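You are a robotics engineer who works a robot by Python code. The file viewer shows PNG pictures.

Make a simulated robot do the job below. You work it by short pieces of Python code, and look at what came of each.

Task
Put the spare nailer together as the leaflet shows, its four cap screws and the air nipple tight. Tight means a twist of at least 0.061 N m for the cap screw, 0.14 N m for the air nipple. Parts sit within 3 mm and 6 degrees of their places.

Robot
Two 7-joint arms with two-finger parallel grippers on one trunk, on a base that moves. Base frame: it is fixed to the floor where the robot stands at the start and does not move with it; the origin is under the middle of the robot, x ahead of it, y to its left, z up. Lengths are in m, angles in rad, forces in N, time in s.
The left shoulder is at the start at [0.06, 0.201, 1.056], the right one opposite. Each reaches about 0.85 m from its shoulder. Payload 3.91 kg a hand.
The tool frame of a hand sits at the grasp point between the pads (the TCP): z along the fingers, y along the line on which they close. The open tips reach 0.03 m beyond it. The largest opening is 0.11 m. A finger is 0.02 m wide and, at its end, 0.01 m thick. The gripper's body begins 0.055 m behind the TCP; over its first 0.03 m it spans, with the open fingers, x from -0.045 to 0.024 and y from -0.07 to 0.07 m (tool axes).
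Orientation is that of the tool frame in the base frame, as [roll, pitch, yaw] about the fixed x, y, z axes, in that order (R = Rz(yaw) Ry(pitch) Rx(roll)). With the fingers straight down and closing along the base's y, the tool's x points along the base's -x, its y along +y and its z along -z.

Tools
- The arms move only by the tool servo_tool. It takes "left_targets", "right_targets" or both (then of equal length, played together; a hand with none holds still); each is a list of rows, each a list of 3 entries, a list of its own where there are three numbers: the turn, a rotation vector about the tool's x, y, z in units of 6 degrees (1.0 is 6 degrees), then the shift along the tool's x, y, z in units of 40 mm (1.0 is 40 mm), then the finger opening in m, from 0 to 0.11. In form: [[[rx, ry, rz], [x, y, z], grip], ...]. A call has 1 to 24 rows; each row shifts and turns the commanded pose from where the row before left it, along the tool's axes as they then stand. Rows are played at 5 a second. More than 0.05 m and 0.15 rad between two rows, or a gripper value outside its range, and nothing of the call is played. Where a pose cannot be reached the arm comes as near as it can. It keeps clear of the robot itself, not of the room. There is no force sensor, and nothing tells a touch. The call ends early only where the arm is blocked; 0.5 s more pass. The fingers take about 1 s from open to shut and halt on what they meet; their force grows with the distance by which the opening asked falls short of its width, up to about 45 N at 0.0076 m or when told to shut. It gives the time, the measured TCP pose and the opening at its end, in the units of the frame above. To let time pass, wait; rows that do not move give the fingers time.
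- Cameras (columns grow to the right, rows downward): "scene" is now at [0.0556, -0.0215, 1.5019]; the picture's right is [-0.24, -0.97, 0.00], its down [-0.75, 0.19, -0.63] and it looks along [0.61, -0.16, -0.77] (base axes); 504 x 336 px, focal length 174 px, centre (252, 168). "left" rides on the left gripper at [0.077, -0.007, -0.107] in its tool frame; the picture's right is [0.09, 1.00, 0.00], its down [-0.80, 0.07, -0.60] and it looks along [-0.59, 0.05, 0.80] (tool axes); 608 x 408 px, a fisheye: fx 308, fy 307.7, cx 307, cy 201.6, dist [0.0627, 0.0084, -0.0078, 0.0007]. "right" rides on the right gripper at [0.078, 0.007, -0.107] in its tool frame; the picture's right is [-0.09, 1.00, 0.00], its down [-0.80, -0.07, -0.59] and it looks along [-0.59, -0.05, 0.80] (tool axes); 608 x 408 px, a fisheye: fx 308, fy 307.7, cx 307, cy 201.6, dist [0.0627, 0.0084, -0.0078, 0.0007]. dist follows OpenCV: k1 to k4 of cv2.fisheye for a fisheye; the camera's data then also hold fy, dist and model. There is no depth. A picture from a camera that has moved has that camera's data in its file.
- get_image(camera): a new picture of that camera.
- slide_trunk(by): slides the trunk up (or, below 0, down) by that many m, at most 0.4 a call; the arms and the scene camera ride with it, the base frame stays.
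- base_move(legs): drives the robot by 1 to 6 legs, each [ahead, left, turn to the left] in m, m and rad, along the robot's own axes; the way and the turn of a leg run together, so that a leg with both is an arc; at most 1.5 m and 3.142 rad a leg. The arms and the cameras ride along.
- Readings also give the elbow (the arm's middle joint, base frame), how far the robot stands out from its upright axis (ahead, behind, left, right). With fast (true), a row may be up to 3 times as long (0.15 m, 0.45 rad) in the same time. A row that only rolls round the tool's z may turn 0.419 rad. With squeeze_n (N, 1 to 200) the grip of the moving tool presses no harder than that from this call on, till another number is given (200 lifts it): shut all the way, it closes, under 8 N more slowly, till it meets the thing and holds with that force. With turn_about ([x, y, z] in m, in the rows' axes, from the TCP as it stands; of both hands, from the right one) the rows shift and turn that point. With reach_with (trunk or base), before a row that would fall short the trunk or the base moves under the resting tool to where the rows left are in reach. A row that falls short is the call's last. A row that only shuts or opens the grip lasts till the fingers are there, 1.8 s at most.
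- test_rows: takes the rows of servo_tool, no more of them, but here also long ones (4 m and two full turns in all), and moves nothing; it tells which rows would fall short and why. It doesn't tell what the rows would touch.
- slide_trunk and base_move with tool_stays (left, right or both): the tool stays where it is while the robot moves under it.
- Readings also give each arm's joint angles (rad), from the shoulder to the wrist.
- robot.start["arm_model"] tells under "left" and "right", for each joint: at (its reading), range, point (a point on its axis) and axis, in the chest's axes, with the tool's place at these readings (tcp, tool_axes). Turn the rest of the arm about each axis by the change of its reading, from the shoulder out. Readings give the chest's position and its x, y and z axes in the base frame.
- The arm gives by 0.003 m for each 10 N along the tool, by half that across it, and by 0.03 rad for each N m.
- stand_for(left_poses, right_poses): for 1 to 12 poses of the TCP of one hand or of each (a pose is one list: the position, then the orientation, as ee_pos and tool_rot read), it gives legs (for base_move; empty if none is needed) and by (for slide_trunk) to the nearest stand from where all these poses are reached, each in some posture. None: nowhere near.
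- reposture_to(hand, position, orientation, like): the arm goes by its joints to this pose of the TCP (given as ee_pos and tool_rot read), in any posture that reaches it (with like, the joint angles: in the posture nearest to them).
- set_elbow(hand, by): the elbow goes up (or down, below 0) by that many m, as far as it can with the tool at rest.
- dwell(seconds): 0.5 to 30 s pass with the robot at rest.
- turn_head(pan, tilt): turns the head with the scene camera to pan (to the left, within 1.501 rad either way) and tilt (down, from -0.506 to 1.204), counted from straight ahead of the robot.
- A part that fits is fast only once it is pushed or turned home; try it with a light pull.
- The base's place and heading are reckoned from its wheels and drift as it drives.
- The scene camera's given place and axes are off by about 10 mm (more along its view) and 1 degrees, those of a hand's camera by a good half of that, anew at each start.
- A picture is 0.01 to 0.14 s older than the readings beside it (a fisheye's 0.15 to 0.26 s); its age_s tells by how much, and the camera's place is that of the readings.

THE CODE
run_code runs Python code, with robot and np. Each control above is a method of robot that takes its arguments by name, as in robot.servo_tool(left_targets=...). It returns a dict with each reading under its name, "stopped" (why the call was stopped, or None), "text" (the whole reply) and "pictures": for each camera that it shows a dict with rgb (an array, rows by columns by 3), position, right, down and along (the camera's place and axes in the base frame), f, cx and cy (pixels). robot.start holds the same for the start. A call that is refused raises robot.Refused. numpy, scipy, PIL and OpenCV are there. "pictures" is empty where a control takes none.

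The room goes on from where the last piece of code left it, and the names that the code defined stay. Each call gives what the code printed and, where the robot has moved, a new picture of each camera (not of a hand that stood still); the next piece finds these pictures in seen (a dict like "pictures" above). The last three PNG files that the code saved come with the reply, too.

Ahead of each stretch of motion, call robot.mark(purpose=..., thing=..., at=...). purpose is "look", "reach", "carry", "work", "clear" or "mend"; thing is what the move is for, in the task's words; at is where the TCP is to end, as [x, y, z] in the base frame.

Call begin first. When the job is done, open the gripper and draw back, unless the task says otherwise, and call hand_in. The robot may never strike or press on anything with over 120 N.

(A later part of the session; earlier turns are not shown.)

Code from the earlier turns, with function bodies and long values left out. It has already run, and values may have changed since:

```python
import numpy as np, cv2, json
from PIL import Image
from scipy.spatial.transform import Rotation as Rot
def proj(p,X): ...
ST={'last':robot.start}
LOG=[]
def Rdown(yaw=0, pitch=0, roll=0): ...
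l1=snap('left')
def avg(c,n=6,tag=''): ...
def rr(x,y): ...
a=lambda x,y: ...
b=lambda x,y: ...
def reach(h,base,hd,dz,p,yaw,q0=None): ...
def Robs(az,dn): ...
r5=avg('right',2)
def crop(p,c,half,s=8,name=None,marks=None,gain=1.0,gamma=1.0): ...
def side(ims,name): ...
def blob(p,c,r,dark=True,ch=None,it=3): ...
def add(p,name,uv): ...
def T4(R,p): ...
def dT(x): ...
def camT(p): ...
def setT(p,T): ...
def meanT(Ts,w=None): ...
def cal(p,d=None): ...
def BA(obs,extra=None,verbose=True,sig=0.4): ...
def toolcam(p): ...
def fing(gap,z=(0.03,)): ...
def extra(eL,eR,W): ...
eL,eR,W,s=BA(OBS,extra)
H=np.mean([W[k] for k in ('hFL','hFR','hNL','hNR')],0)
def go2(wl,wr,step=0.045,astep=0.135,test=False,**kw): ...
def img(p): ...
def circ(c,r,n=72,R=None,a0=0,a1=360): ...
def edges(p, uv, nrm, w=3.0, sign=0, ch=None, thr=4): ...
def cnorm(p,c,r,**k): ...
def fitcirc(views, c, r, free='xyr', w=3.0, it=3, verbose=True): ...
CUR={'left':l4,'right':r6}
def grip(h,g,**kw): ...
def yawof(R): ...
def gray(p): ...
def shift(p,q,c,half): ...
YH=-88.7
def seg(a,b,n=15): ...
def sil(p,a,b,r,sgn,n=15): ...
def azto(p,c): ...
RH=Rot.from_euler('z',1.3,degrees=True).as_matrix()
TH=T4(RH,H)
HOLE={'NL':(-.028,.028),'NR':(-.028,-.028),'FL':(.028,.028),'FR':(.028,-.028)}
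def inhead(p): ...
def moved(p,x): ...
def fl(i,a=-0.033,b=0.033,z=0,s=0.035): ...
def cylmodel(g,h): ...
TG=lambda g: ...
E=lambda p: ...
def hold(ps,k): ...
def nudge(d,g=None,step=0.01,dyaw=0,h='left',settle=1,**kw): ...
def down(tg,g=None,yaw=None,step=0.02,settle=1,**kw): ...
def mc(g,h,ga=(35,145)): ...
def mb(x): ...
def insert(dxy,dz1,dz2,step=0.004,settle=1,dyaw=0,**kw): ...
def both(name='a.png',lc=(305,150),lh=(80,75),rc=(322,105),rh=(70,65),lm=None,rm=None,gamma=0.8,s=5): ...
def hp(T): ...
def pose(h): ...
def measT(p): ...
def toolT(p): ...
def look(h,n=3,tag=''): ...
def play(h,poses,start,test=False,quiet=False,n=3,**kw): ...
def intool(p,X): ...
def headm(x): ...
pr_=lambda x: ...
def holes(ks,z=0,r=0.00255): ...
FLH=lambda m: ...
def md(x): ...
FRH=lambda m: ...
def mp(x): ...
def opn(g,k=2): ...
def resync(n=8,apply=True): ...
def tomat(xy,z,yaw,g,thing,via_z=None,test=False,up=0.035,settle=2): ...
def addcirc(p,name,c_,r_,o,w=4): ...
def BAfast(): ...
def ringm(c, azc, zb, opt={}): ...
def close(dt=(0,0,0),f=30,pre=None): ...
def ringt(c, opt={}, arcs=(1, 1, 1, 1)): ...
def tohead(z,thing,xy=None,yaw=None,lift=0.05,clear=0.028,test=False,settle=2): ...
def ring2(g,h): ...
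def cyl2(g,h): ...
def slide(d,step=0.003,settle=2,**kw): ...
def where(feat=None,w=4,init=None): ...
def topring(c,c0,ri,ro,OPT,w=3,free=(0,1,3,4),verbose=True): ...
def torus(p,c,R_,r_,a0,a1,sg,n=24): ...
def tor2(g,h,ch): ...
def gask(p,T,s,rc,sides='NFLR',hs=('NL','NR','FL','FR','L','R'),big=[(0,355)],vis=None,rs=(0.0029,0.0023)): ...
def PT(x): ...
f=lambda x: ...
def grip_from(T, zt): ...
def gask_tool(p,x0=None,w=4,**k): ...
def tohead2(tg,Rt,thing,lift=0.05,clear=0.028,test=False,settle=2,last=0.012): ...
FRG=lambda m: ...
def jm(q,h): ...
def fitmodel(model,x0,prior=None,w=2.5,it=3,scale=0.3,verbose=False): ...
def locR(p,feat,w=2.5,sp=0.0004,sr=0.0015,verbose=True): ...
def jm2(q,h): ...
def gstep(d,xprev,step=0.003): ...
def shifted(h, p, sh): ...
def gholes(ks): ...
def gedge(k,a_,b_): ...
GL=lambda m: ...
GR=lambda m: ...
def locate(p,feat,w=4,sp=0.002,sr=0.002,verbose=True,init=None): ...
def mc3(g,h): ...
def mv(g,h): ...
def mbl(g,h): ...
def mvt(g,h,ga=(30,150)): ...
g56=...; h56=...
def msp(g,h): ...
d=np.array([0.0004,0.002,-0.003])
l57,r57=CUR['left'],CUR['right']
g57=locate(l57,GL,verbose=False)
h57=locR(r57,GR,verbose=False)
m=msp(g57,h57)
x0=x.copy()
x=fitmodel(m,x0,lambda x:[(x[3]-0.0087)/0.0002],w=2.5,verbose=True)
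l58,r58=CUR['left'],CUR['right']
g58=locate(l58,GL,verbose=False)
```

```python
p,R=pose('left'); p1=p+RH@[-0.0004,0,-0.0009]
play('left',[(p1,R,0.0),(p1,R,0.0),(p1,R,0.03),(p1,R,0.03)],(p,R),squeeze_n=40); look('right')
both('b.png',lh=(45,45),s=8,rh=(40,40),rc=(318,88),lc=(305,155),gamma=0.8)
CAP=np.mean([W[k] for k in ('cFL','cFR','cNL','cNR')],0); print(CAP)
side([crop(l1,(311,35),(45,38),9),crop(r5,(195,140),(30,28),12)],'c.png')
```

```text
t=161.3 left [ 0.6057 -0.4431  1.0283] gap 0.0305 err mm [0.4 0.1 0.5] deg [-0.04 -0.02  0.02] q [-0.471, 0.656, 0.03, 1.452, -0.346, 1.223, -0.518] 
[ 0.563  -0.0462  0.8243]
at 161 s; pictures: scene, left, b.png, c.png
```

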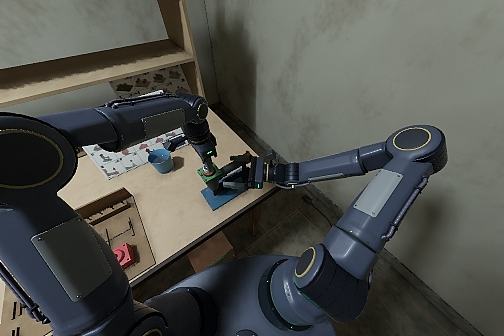

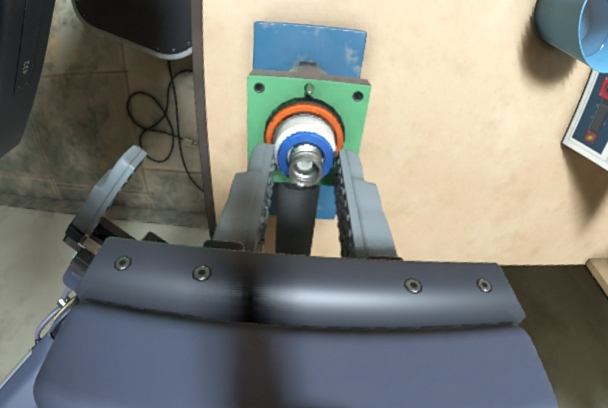

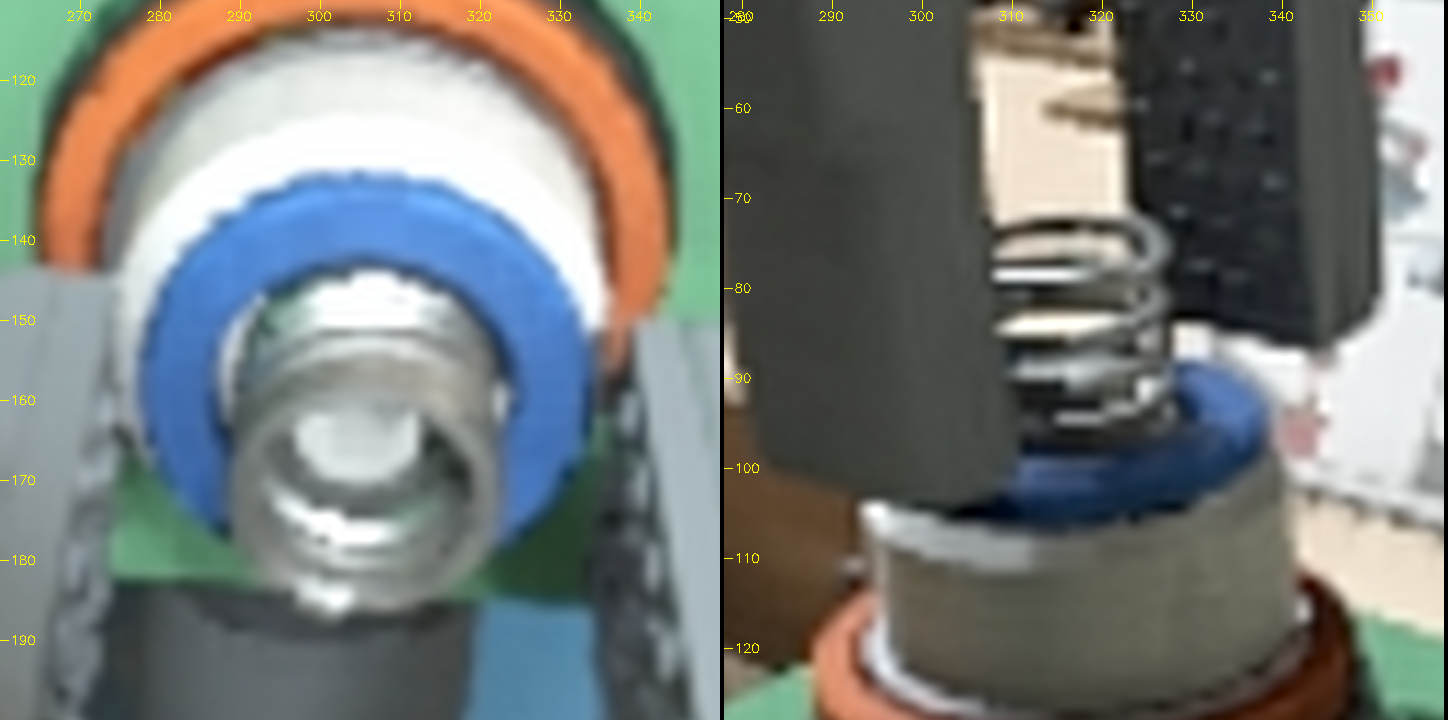

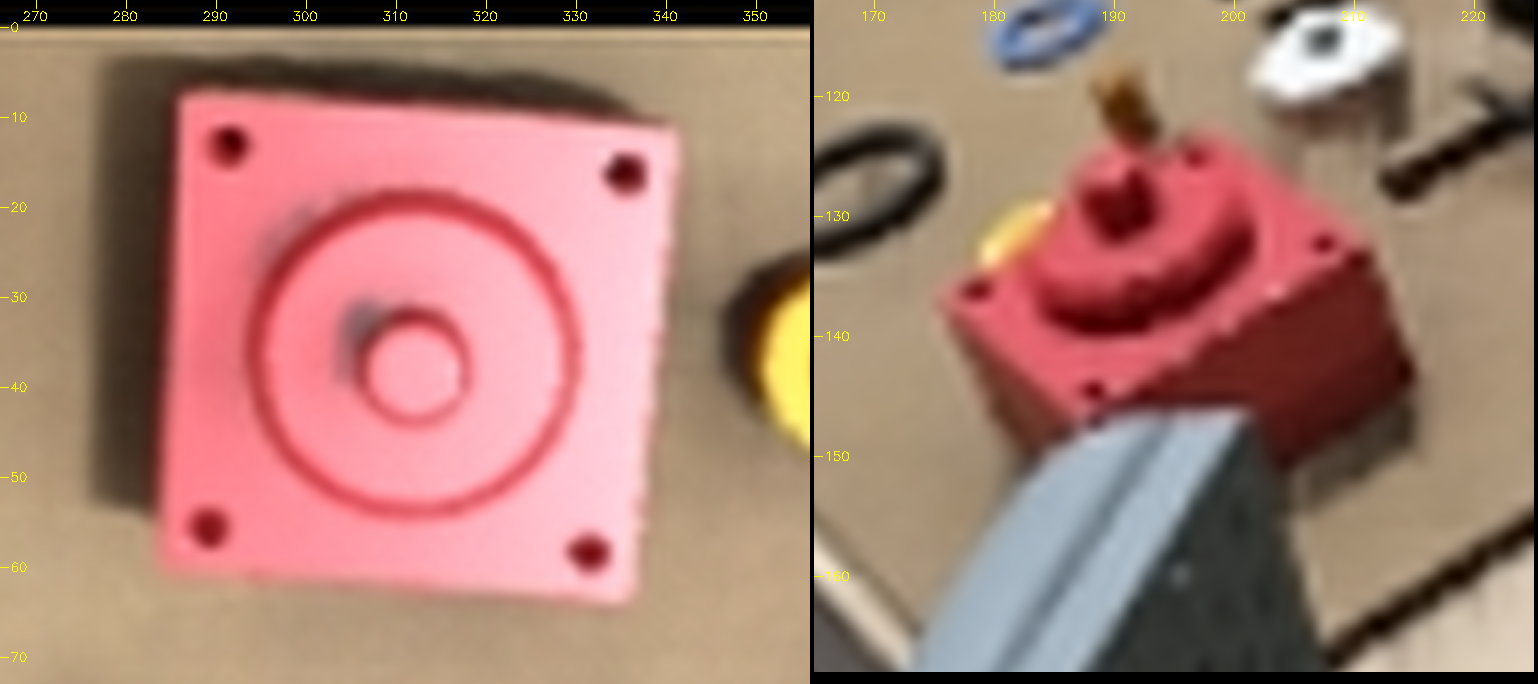

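```python
tomat(CAP[:2]+[0.001,0.001],0.885,YH,0.092,'red cap (step 11)',via_z=0.96,test=True)
tomat(CAP[:2]+[0.001,0.001],0.885,YH,0.092,'red cap (step 11)',via_z=0.96,up=0.04)
l59=CUR['left']; c59=cal(l59); r59=look('right',4)
RD=dict(ch=[1,-0.5,-0.5],sign=-1)
def capm(p,T,hs=HOLE,sides=(),rings=True):
    tf=lambda X:np.array(X)@T[:3,:3].T+T[:3,3]; out=[]
    for k in hs: out.append((p,tf(circ([*HOLE[k],0],0.0025,20)),dict(ctr=tf([*HOLE[k],0]),sign=1)))
    for k,a_,b_,z in sides: out.append((p,tf(fl(k,a_,b_,z=z,s=0.0348)),dict(ctr=T[:3,3])))
    return out
m=lambda x:capm(c59,PT(np.r_[x[:3],0,0,x[3]]),hs=['NL','FL','NR','FR'],sides=[('N',-.03,.03,0),('F',-.03,.03,0)])
x0=np.r_[CAP,np.radians(1.3)]; x=fitmodel(m,x0,lambda x:(x[:3]-CAP)/0.002,w=4,it=4,verbose=True); print(x,np.degrees(x[3]))
side([crop(l59,(305,140),(90,75),5,gamma=0.8,marks=[proj(p,X) for p,X,o in m(x)]),crop(r59,(322,115),(70,60),6,gamma=0.8)],'a.png')
```

```text
14 every row is in reach
t=165.2 left [ 0.5633 -0.0449  0.8841] gap 0.0922 err mm [-0.6  0.3 -0.9] deg [-0.05  0.01  0.09] q [0.267, 0.241, -0.372, 2.203, -0.386, 0.539, -1.468] 
  curves (n, mean px): [(20, -0.78), (20, -0.69), (20, -0.42), (20, -0.44), (15, 0.05), (15, 0.01)]
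[ 0.5622 -0.0465  0.8244  0.0223] 1.280314462597725
at 165 s; pictures: scene, left, a.png
```

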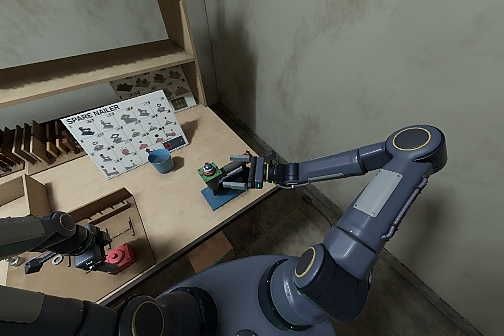

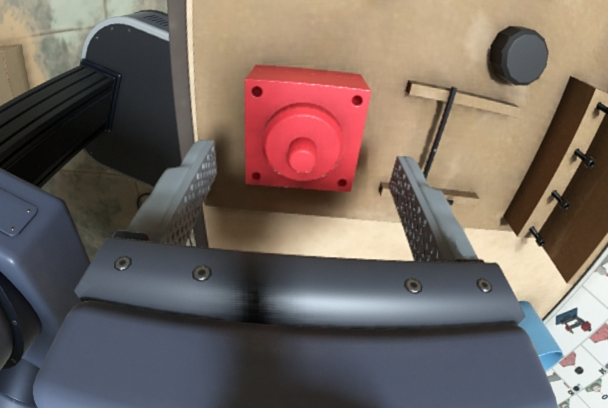

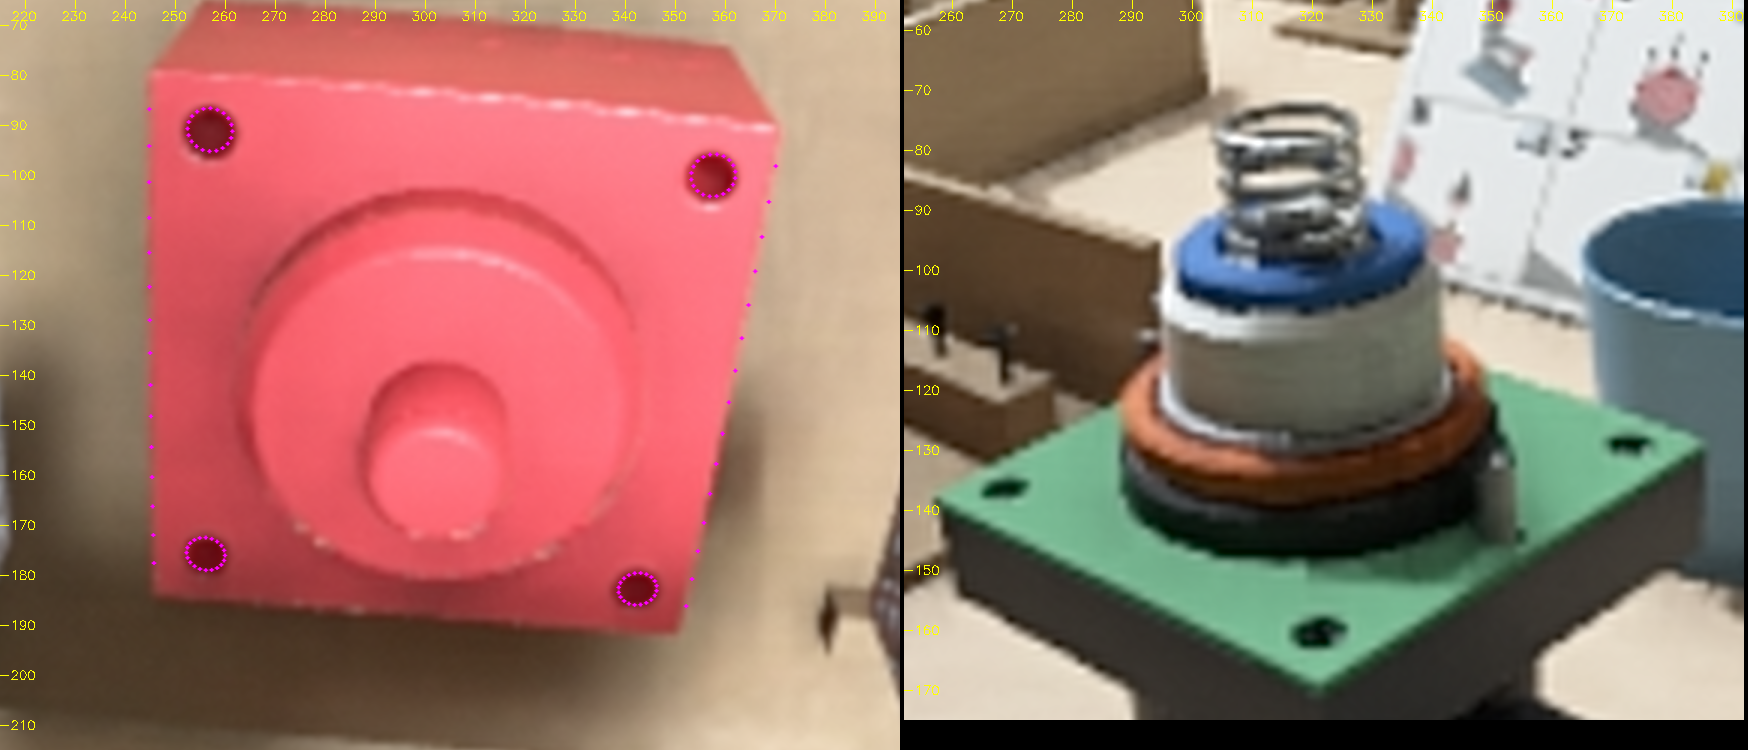

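```python
def capm(p,T,hs=HOLE,sides=()):
    tf=lambda X:np.array(X)@T[:3,:3].T+T[:3,3]; out=[]
    for k in hs: out.append((p,tf(circ([*HOLE[k],0],0.00282,20)),dict(ctr=tf([*HOLE[k],0]),sign=1)))
    for k,a_,b_,z in sides: out.append((p,tf(fl(k,a_,b_,z=z,s=0.0348)),dict(ctr=T[:3,3])))
    return out
tg=[x[0]+0.001,x[1]+0.0005,0.8365]
robot.mark(purpose='reach',thing='red cap (step 11)',at=[float(v) for v in tg])
down(tg,0.082,YH,step=0.02,settle=2)
FC_=np.linalg.inv(T4(Rdown(-90),[0,0,0]))   # cap axes in the tool frame when held at yaw -90
def cap_tool(p,x0,w=4):
    t=toolcam(p); m=lambda x:capm(t,PT(x)@FC_)
    x=fitmodel(m,x0,lambda x:np.r_[(x[:3]-x0[:3])/0.004,(x[3:]-x0[3:])/0.01],w=w,it=4,verbose=True); print('cap in tool mm',np.round(x[:3]*1e3,2),'deg',np.round(np.degrees(x[3:]),2)); return x,m
l60=CUR['left']; x60,m=cap_tool(l60,np.array([0,0,0.012,0,0,0]),w=6)
crop(l60,(305,175),(110,85),5,'b.png',marks=[proj(p,X) for p,X,o in m(x60)])
```

```text
t=166.9 left [ 0.5611 -0.0465  0.8355] gap 0.0824 err mm [-2.1 -0.6 -1. ] deg [-0.37  0.01  0.04] q [0.332, 0.403, -0.365, 2.218, -0.382, 0.351, -1.473] 
  curves (n, mean px): [(20, -0.38), (19, -0.04), (20, -0.44), (20, 0.07)]
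cap in tool mm [ 1.01  1.02 10.66] deg [0.36 0.08 0.02]
at 167 s; pictures: scene, left, b.png
```

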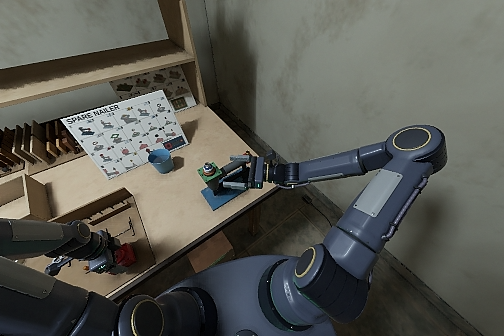

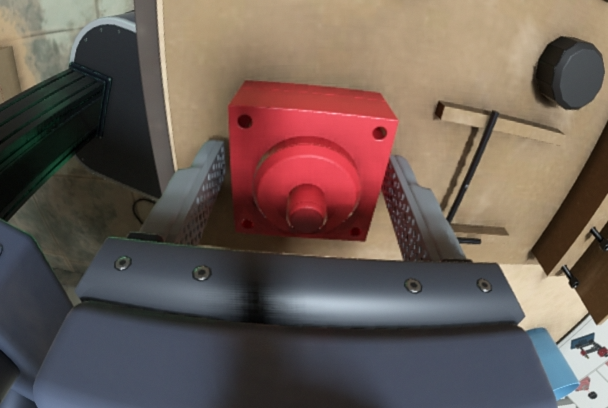

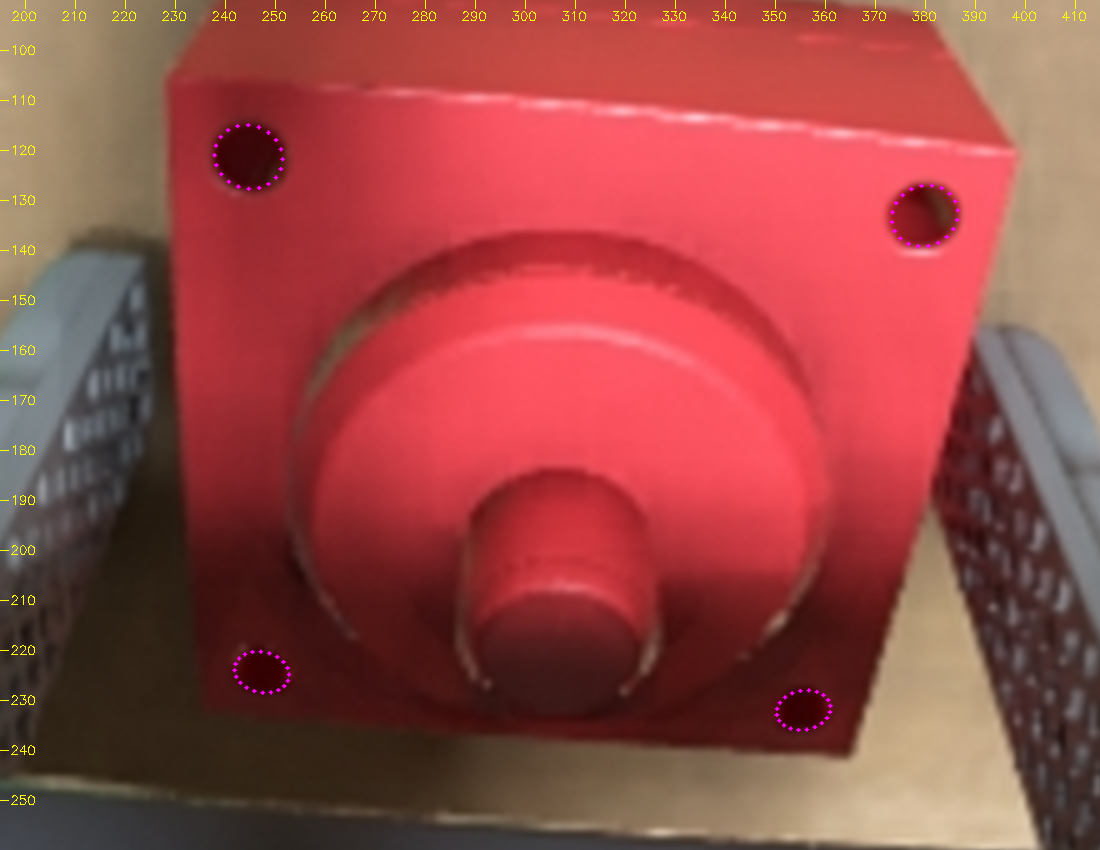

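```python
l=look('left'); r_=look('right'); s_=avg('scene',3)
Image.fromarray(cv2.resize(l['rgb'],None,fx=1.6,fy=1.6,interpolation=cv2.INTER_CUBIC)).save('a.png')
Image.fromarray(cv2.resize(r_['rgb'],None,fx=1.6,fy=1.6,interpolation=cv2.INTER_CUBIC)).save('b.png')
Image.fromarray(cv2.resize(s_['rgb'],None,fx=2,fy=2,interpolation=cv2.INTER_CUBIC)).save('c.png')
print([ (p['id'],p['cam'],p['tag']) for p in LOG if p['tag']][:80])
import os; print(os.listdir('.'))
```

```text
[]
['now.json', '.link', '.new', 'a.png', '.mark', 'c.png', '.shown', 'printed.txt', 'pics', 'b.png']
at 167 s; pictures: a.png, b.png, c.png
```

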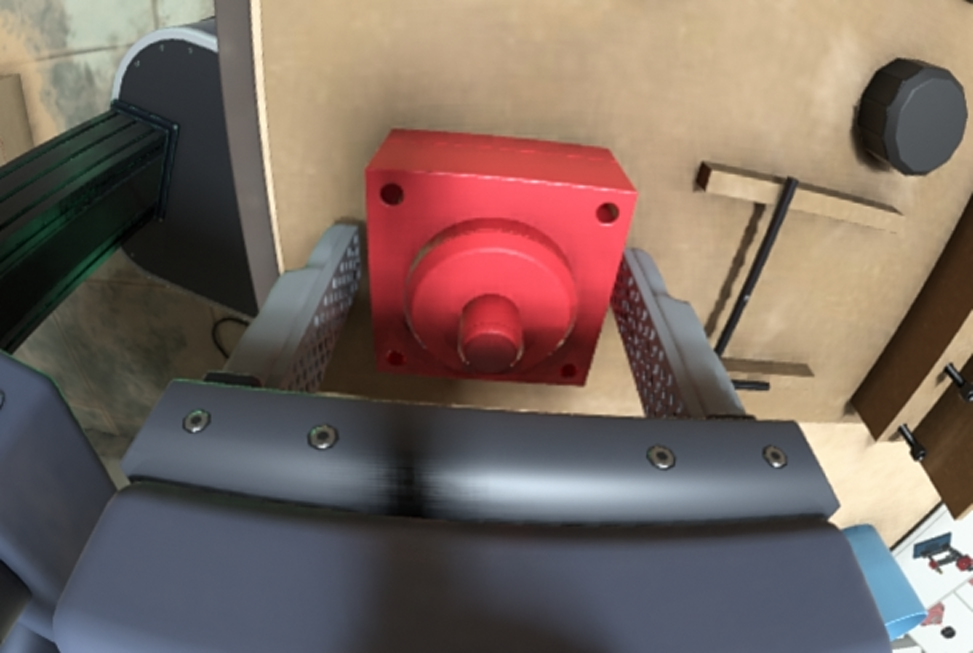

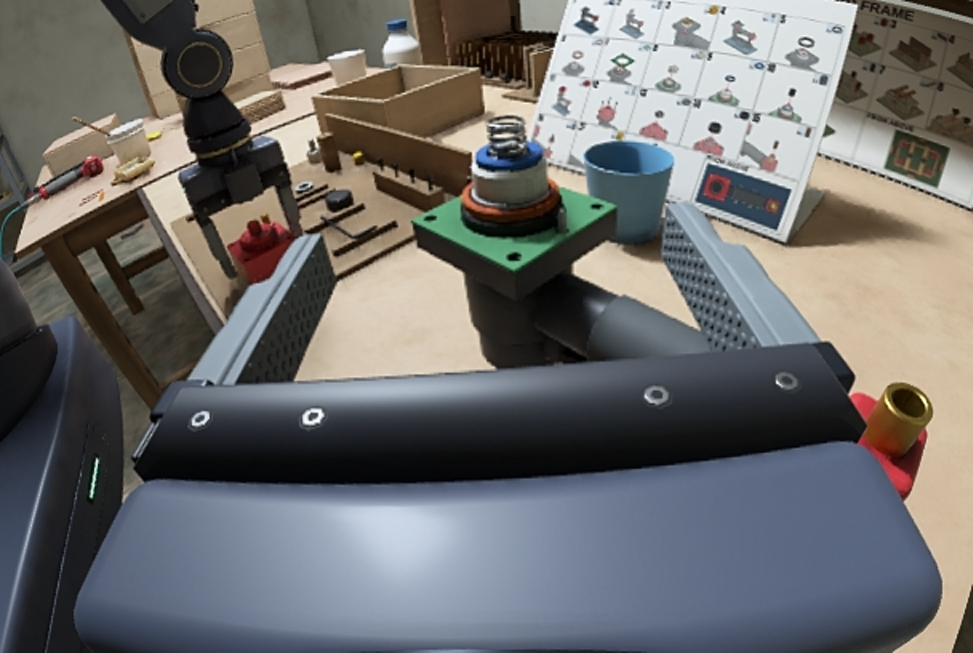

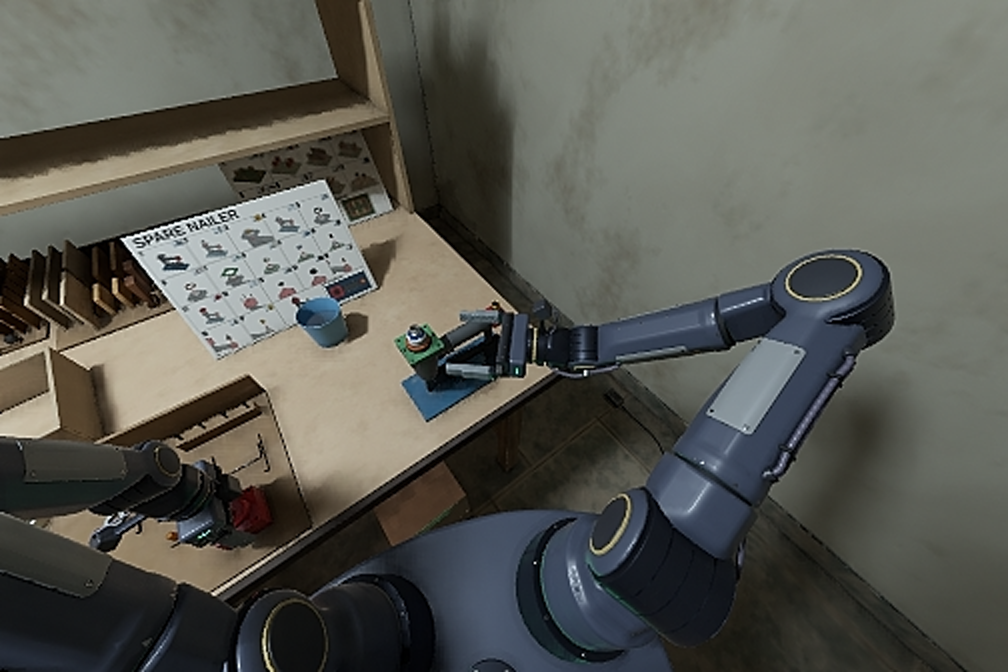

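```python
robot.mark(purpose='reach',thing='red cap',at=[float(v) for v in pose('left')[0]])
r=close((0.0008,0.0008,0),45)
l61=CUR['left']
x61,m61=cap_tool(l61,x60*np.array([0,0,1,1,1,1]))
t=toolcam(l61)
crop(l61,(308,160),(110,100),4,'a.png',marks=[(proj(t,X),(0,255,0)) for _,X,_ in m61(x61)],gamma=0.8)
```

```text
t=168.2 left [ 0.5622 -0.046   0.8362] gap 0.0694 err mm [-1.8 -0.9 -0.3] deg [-0.27  0.06 -0.05] q [0.335, 0.403, -0.361, 2.211, -0.379, 0.36, -1.478] 
  curves (n, mean px): [(20, -0.33), (20, 0.03), (20, -0.4), (20, -0.13)]
cap in tool mm [ 0.57  0.13 11.16] deg [ 0.31 -0.13  0.02]
at 168 s; pictures: scene, left, a.png
```

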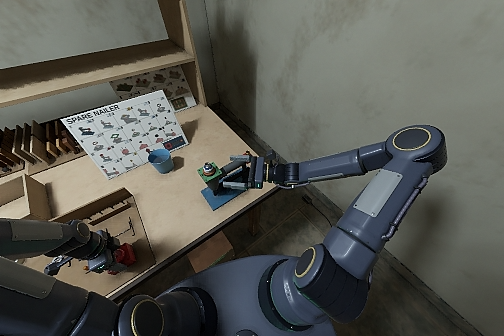

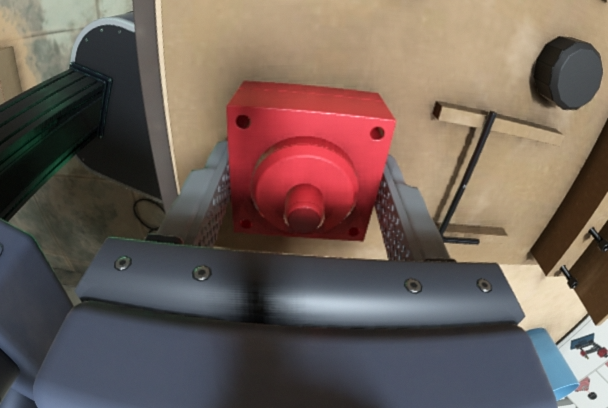

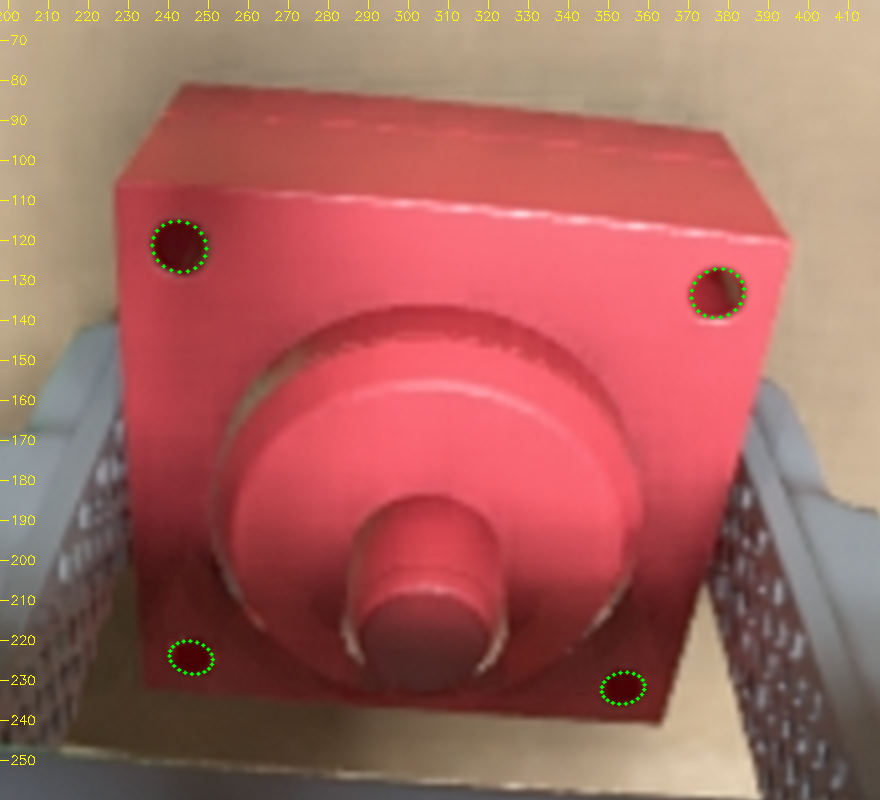

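```python
print(RH@np.array([0,1,0]), Rdown(YH)[:,0])
xy=H[:2]+np.array([0.0,0.0005])
tohead(1.068,'red cap',xy=xy,lift=0.06,clear=0.022,test=True)
```

```text
[-0.0227  0.9997  0.    ] [-0.0227  0.9997  0.    ]
17 every row is in reach
at 168 s; pictures: scene
```

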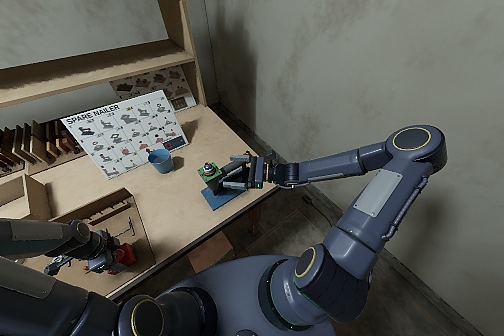

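```python
r=tohead(1.068,'red cap',xy=xy,lift=0.06,clear=0.022)
l62=CUR['left']; r62=look('right')
x62,m62=cap_tool(l62,x61)
both('a.png',lc=(308,150),lh=(110,100),rc=(322,90),rh=(85,90),s=4)
```

```text
t=172.8 left [ 0.6054 -0.4433  1.0683] gap 0.0694 err mm [-0.4  1.   0.3] deg [-0.27  0.1   0.06] q [-0.503, 0.621, 0.019, 1.379, -0.318, 1.33, -0.541] 
  curves (n, mean px): [(20, -0.38), (20, -0.12), (20, -0.33), (20, -0.27)]
cap in tool mm [ 0.53  0.15 11.39] deg [0.34 0.07 0.03]
at 173 s; pictures: scene, left, a.png
```

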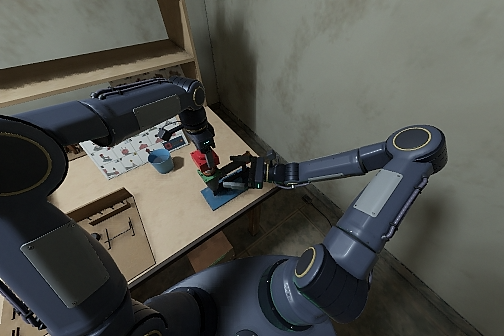

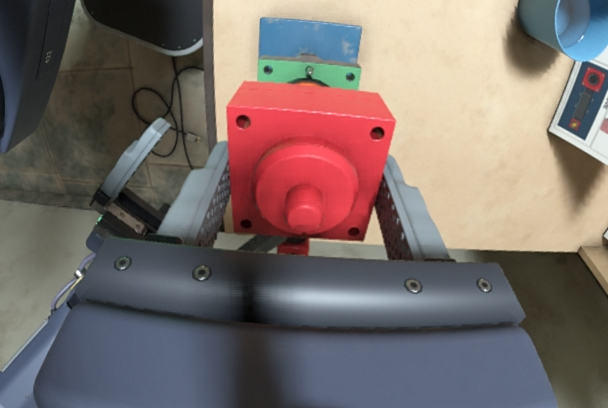

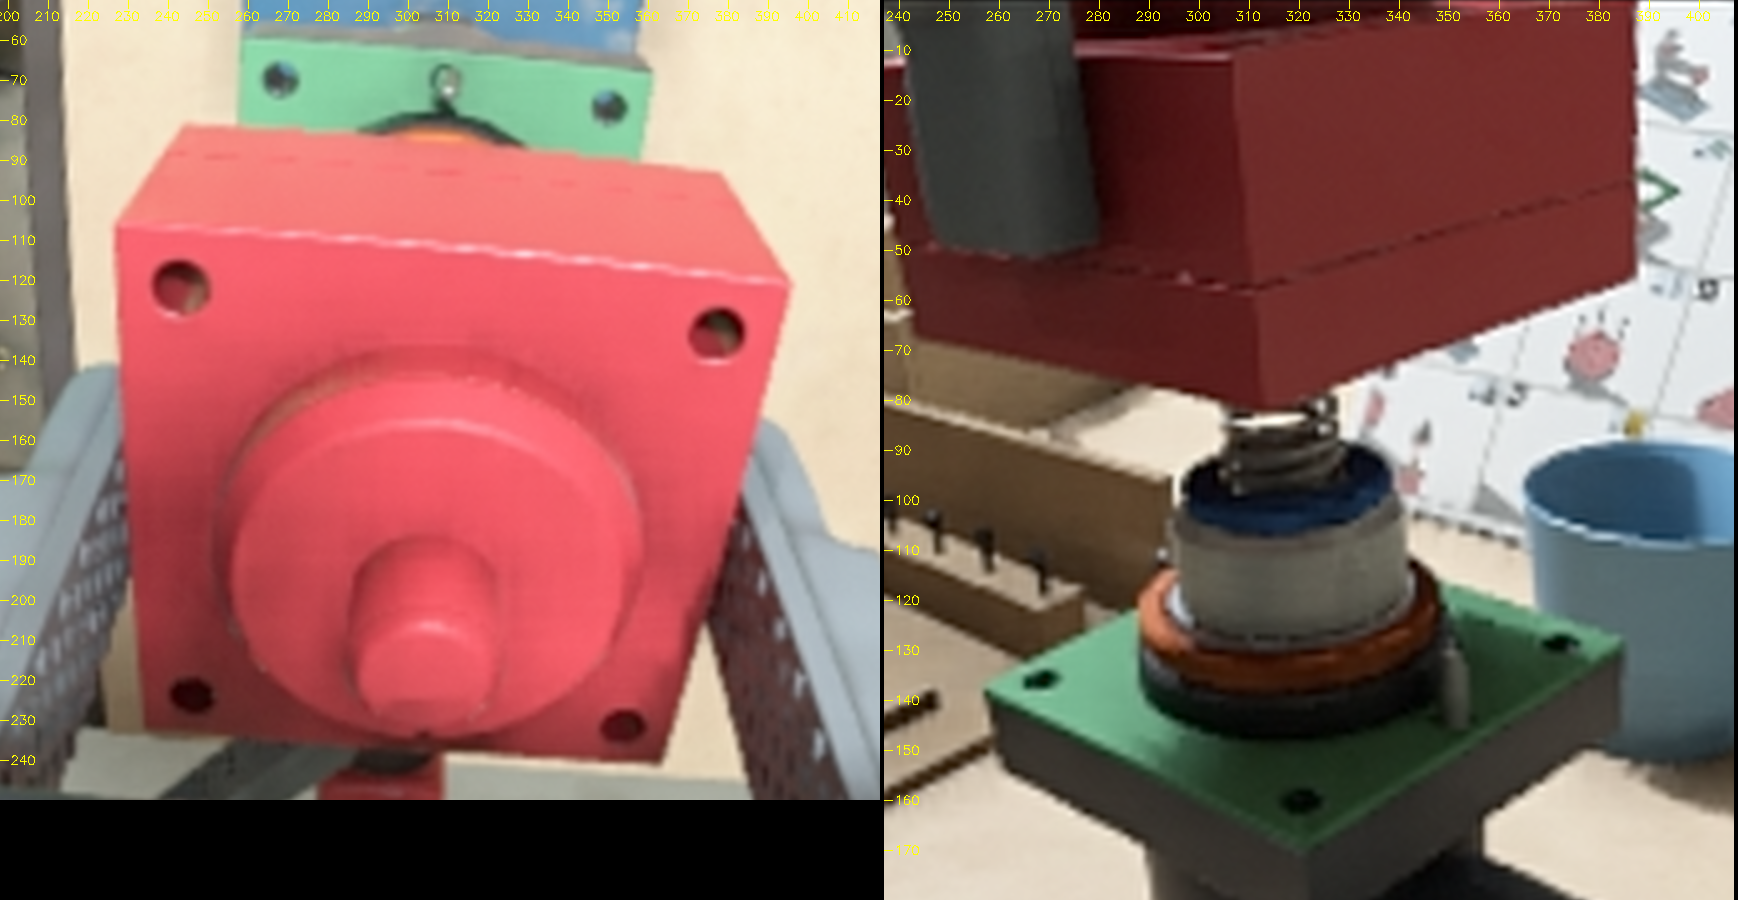

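```python
GL2=lambda m:gholes(['NL','FL'])+[gedge('N',0.019,0.032),gedge('F',0.019,0.032),gedge('L',-0.03,0.03)]
g62=where(GL2)
Tc=TG(g62)@PT(x62)@FC_
print('left: cap top in head',np.round(Tc[:3,3]*1e3,2),np.round(Rot.from_matrix(Tc[:3,:3]).as_euler('xyz',degrees=True),2))
q62=locR(r62,GR)
def cap_right(q,gl,x0,hc=0.0375,verbose=True,w=4,free_h=True):
    # x: bottom-centre pose (6) + half size + height
    def m(x):
        T=PT(x[:6]); s=x[6]; tf=lambda X:np.array(X)@T[:3,:3].T+T[:3,3]
        o=[(q,tf(fl('N',-0.033,0.033,0,s)),{}),(q,tf(fl('R',-0.033,0.033,0,s)),{}),
           (q,tf(seg([-s,-s,0.002],[-s,-s,0.034])),{}),(q,tf(seg([s,-s,0.002],[s,-s,0.034])),{}),(q,tf(seg([-s,s,0.002],[-s,s,0.030])),{})]
        return o
    x=fitmodel(m,x0,lambda x:np.r_[(x[:3]-x0[:3])/0.003,(x[3:6]-x0[3:6])/0.004,(x[6]-x0[6])/0.0002],w=w,it=4,verbose=verbose)
    print('right: cap bottom',np.round(x[:3]*1e3,2),np.round(np.degrees(x[3:6]),2),'s',round(x[6]*1e3,2)); return x,m
x0=np.r_[Tc[:3,3]-[0,0,0.039],Rot.from_matrix(Tc[:3,:3]).as_euler('xyz'),0.035]
xr,mr=cap_right(q62,g62,x0)
both('a.png',lc=(308,110),lh=(90,60),rc=(322,90),rh=(85,90),s=4,lm=[(proj(g62,X),(255,0,255)) for X,o in GL2(g62)],rm=[(proj(q62,X),(0,255,0)) for _,X,o in mr(xr)]+[(proj(q62,X),(255,0,255)) for X,o in GR(q62)])
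```

```text
tool [  0.07   0.03 108.16] cmd [  0.01   0.5  105.27] yaw -90.01
left: cap top in head [ 0.2   0.53 96.77] [-0.11  0.38 -0.04]
  curves (n, mean px): [(19, 0.17), (18, 0.25), (20, 0.1), (15, -0.11), (15, -0.05)]
  right camera shift mm [ 0.04 -0.03 -0.04] deg [-0.03 -0.01  0.01]
  curves (n, mean px): [(15, -0.0), (14, 0.0), (15, 0.05), (15, 0.01), (15, -0.02)]
right: cap bottom [ 1.09  0.87 56.54] [-0.17  0.17 -0.1 ] s 34.97
at 173 s; pictures: a.png
```

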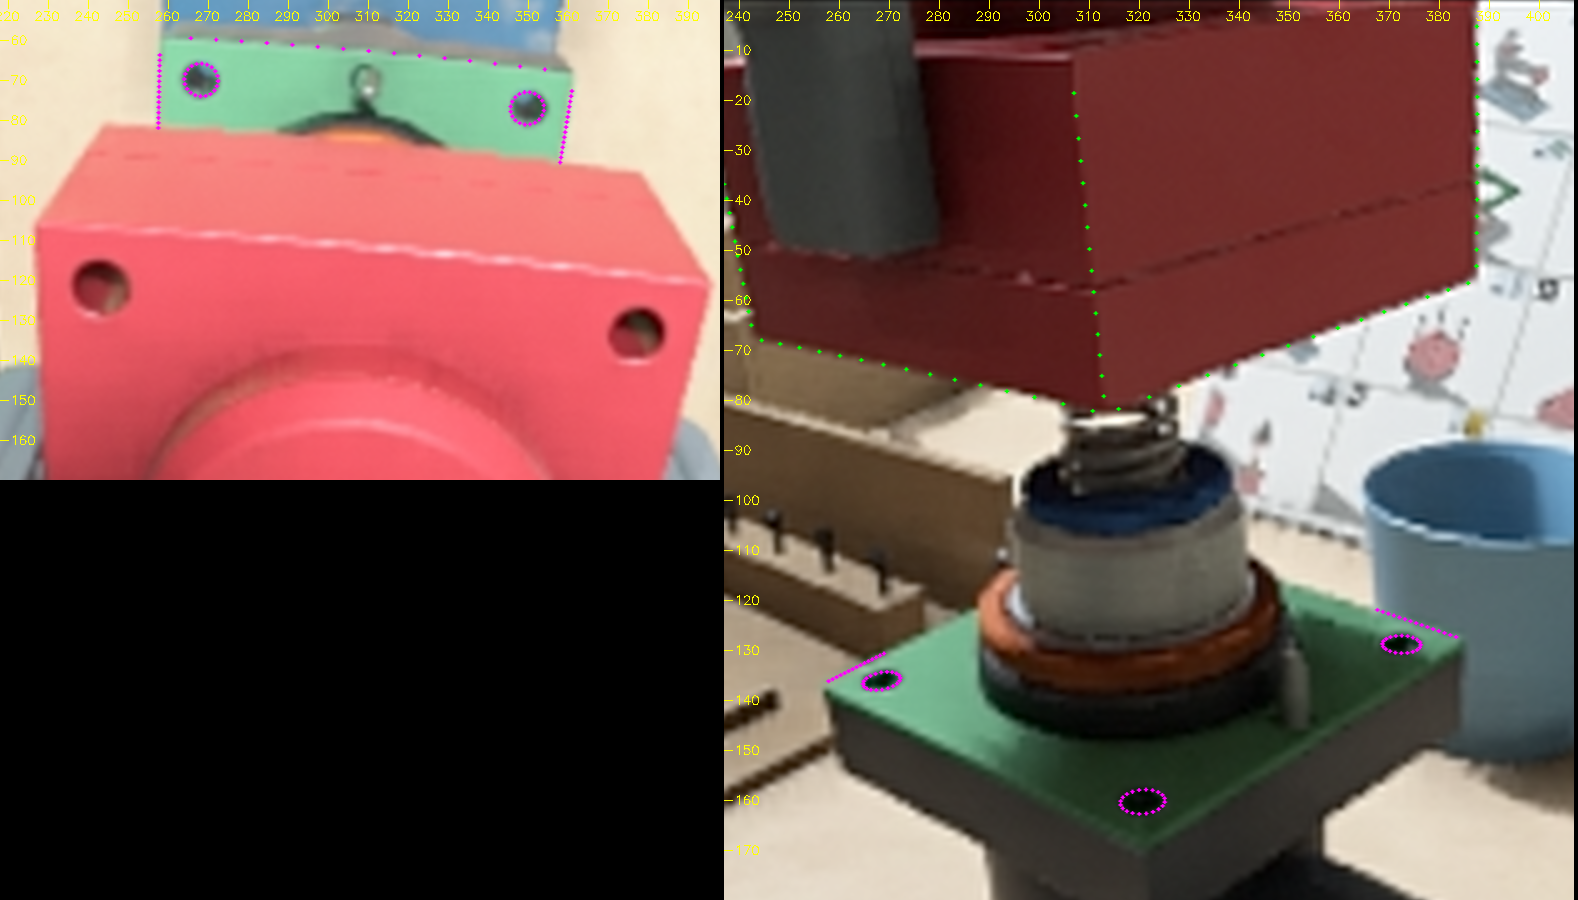

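```python
robot.mark(purpose='carry',thing='red cap',at=[float(H[0]),float(H[1]),1.013])
r=slide((-0.0005,-0.0004,-0.040),step=0.007)
l63=CUR['left']; r63=CUR['right']
x63,m63=cap_tool(l63,x62)
GR2=lambda m:gholes(['NR'])+[(fl('N',-0.033,0.033,-0.012,0.035),{}),(fl('R',-0.033,0.033,-0.012,0.035),{})]
q63=setT(r63,camT(q62))
x0=xr.copy(); x0[:3]+=[-0.0005,-0.0004,-0.040]
xr2,mr=cap_right(q63,None,x0)
print('right cam shift px',shift(r62,r63,(321,180),20),shift(r62,r63,(400,130),15))
both('a.png',lc=(308,130),lh=(100,80),rc=(322,110),rh=(85,90),s=4,rm=[(proj(q63,X),(0,255,0)) for _,X,o in mr(xr2)])
```

```text
t=174.9 left [ 0.6058 -0.4459  1.0291] gap 0.0694 err mm [ 0.5 -1.3  1.1] deg [-0.15  0.11  0.07] q [-0.485, 0.658, 0.012, 1.449, -0.33, 1.22, -0.527] 
  curves (n, mean px): [(20, -0.37), (20, -0.13), (20, -0.32), (20, -0.3)]
cap in tool mm [ 0.53  0.15 11.38] deg [0.34 0.07 0.03]
  curves (n, mean px): [(14, -0.07), (15, -0.11), (10, -0.04), (15, 0.06), (14, 0.05)]
right: cap bottom [ 0.58  0.23 16.43] [-0.27  0.01 -0.04] s 34.97
right cam shift px [0.0779 0.4362] [0.0223 0.0096]
at 175 s; pictures: scene, left, a.png
```

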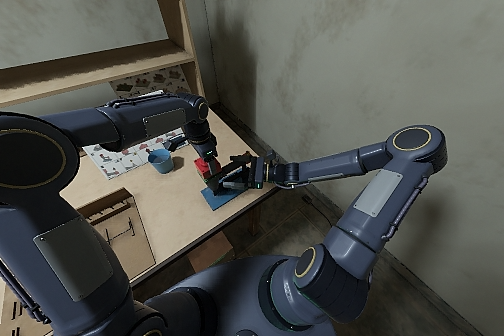

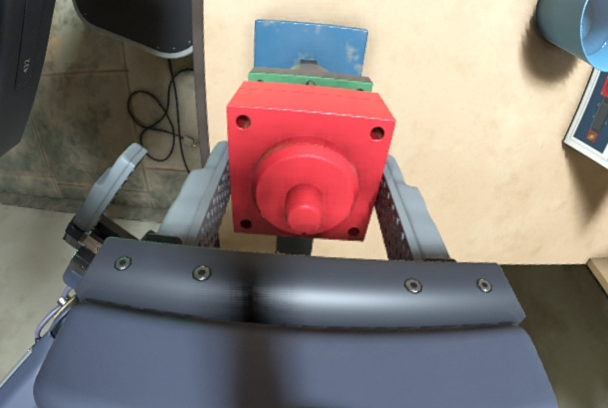

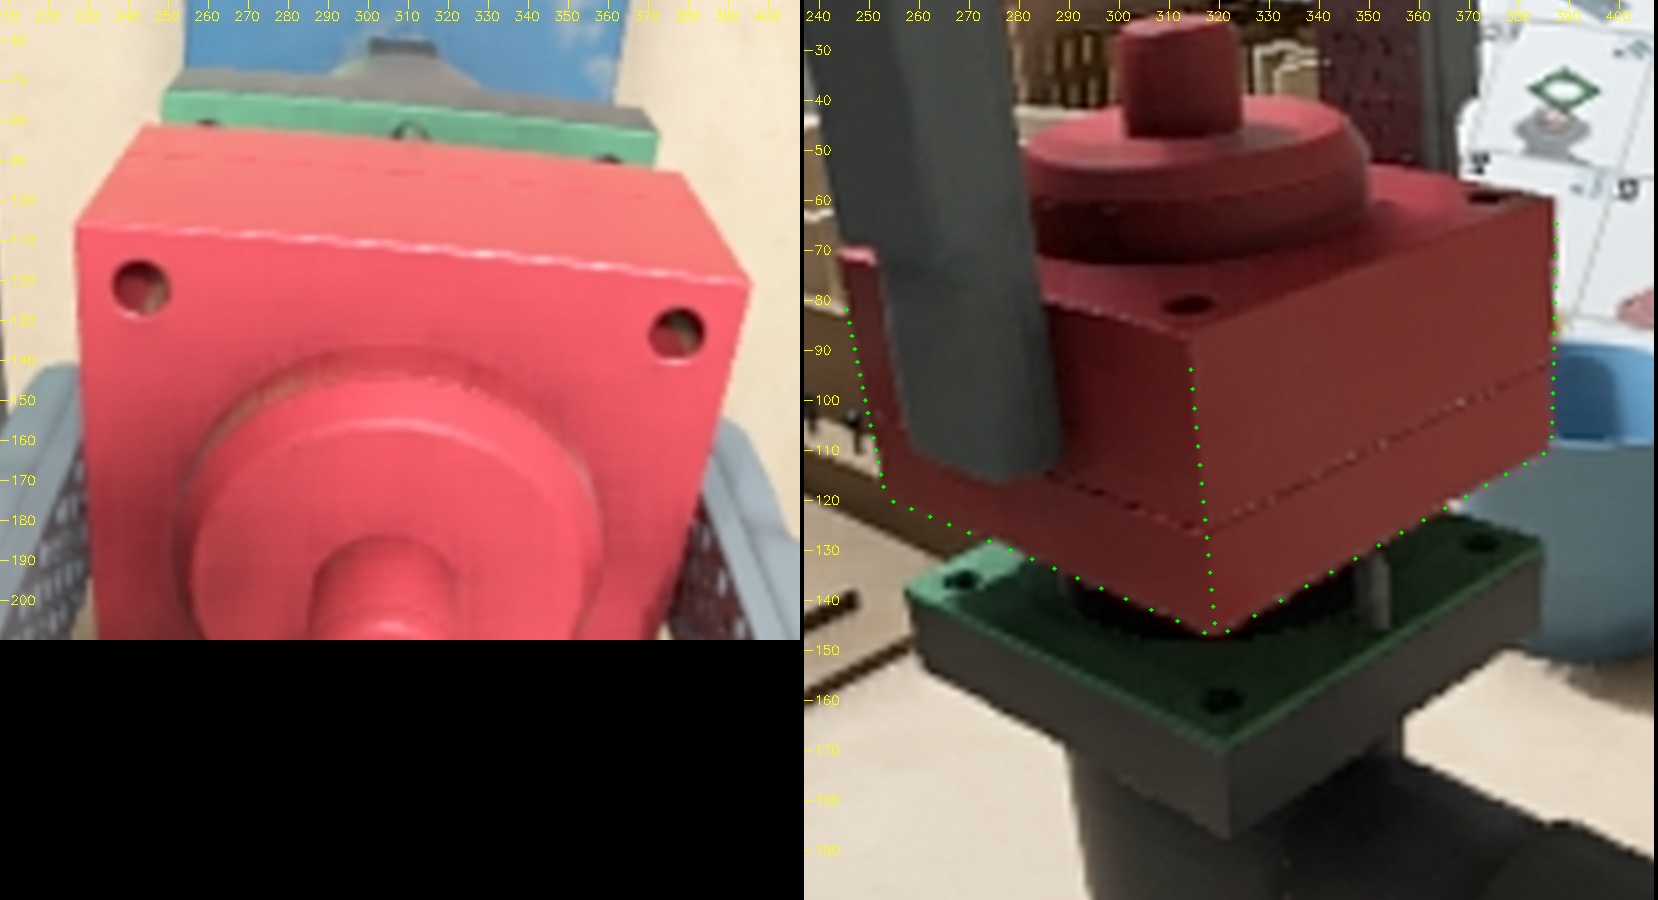

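```python
r=slide((-0.0002,0.0,-0.0155),step=0.003)
l64=CUR['left']; r64=CUR['right']
x64,m64=cap_tool(l64,x62)
q64=setT(r64,camT(q62))
x0=xr2.copy(); x0[:3]+=[-0.0002,0,-0.0145]
xr3,mr=cap_right(q64,None,x0)
print('right cam shift px',shift(r62,r64,(321,185),15),shift(r62,r64,(405,130),15))
both('a.png',lc=(308,130),lh=(100,80),rc=(322,120),rh=(85,90),s=4,rm=[(proj(q64,X),(0,255,0)) for _,X,o in mr(xr3)])
```

```text
t=176.8 left [ 0.6047 -0.4444  1.0142] gap 0.0694 err mm [-0.4  0.3  1.7] deg [-0.27  0.09  0.04] q [-0.478, 0.674, 0.009, 1.477, -0.337, 1.178, -0.522] 
  curves (n, mean px): [(20, -0.4), (20, -0.14), (20, -0.31), (20, -0.4)]
cap in tool mm [ 0.53  0.13 11.34] deg [ 0.19 -0.01  0.02]
  curves (n, mean px): [(15, 0.01), (15, -0.03), (9, 0.08), (15, 0.02), (14, -0.04)]
right: cap bottom [0.17 0.29 1.41] [-0.19  0.   -0.03] s 34.97
right cam shift px [ 0.2801 -0.0368] [ 0.0508 -0.1965]
at 177 s; pictures: scene, left, a.png
```

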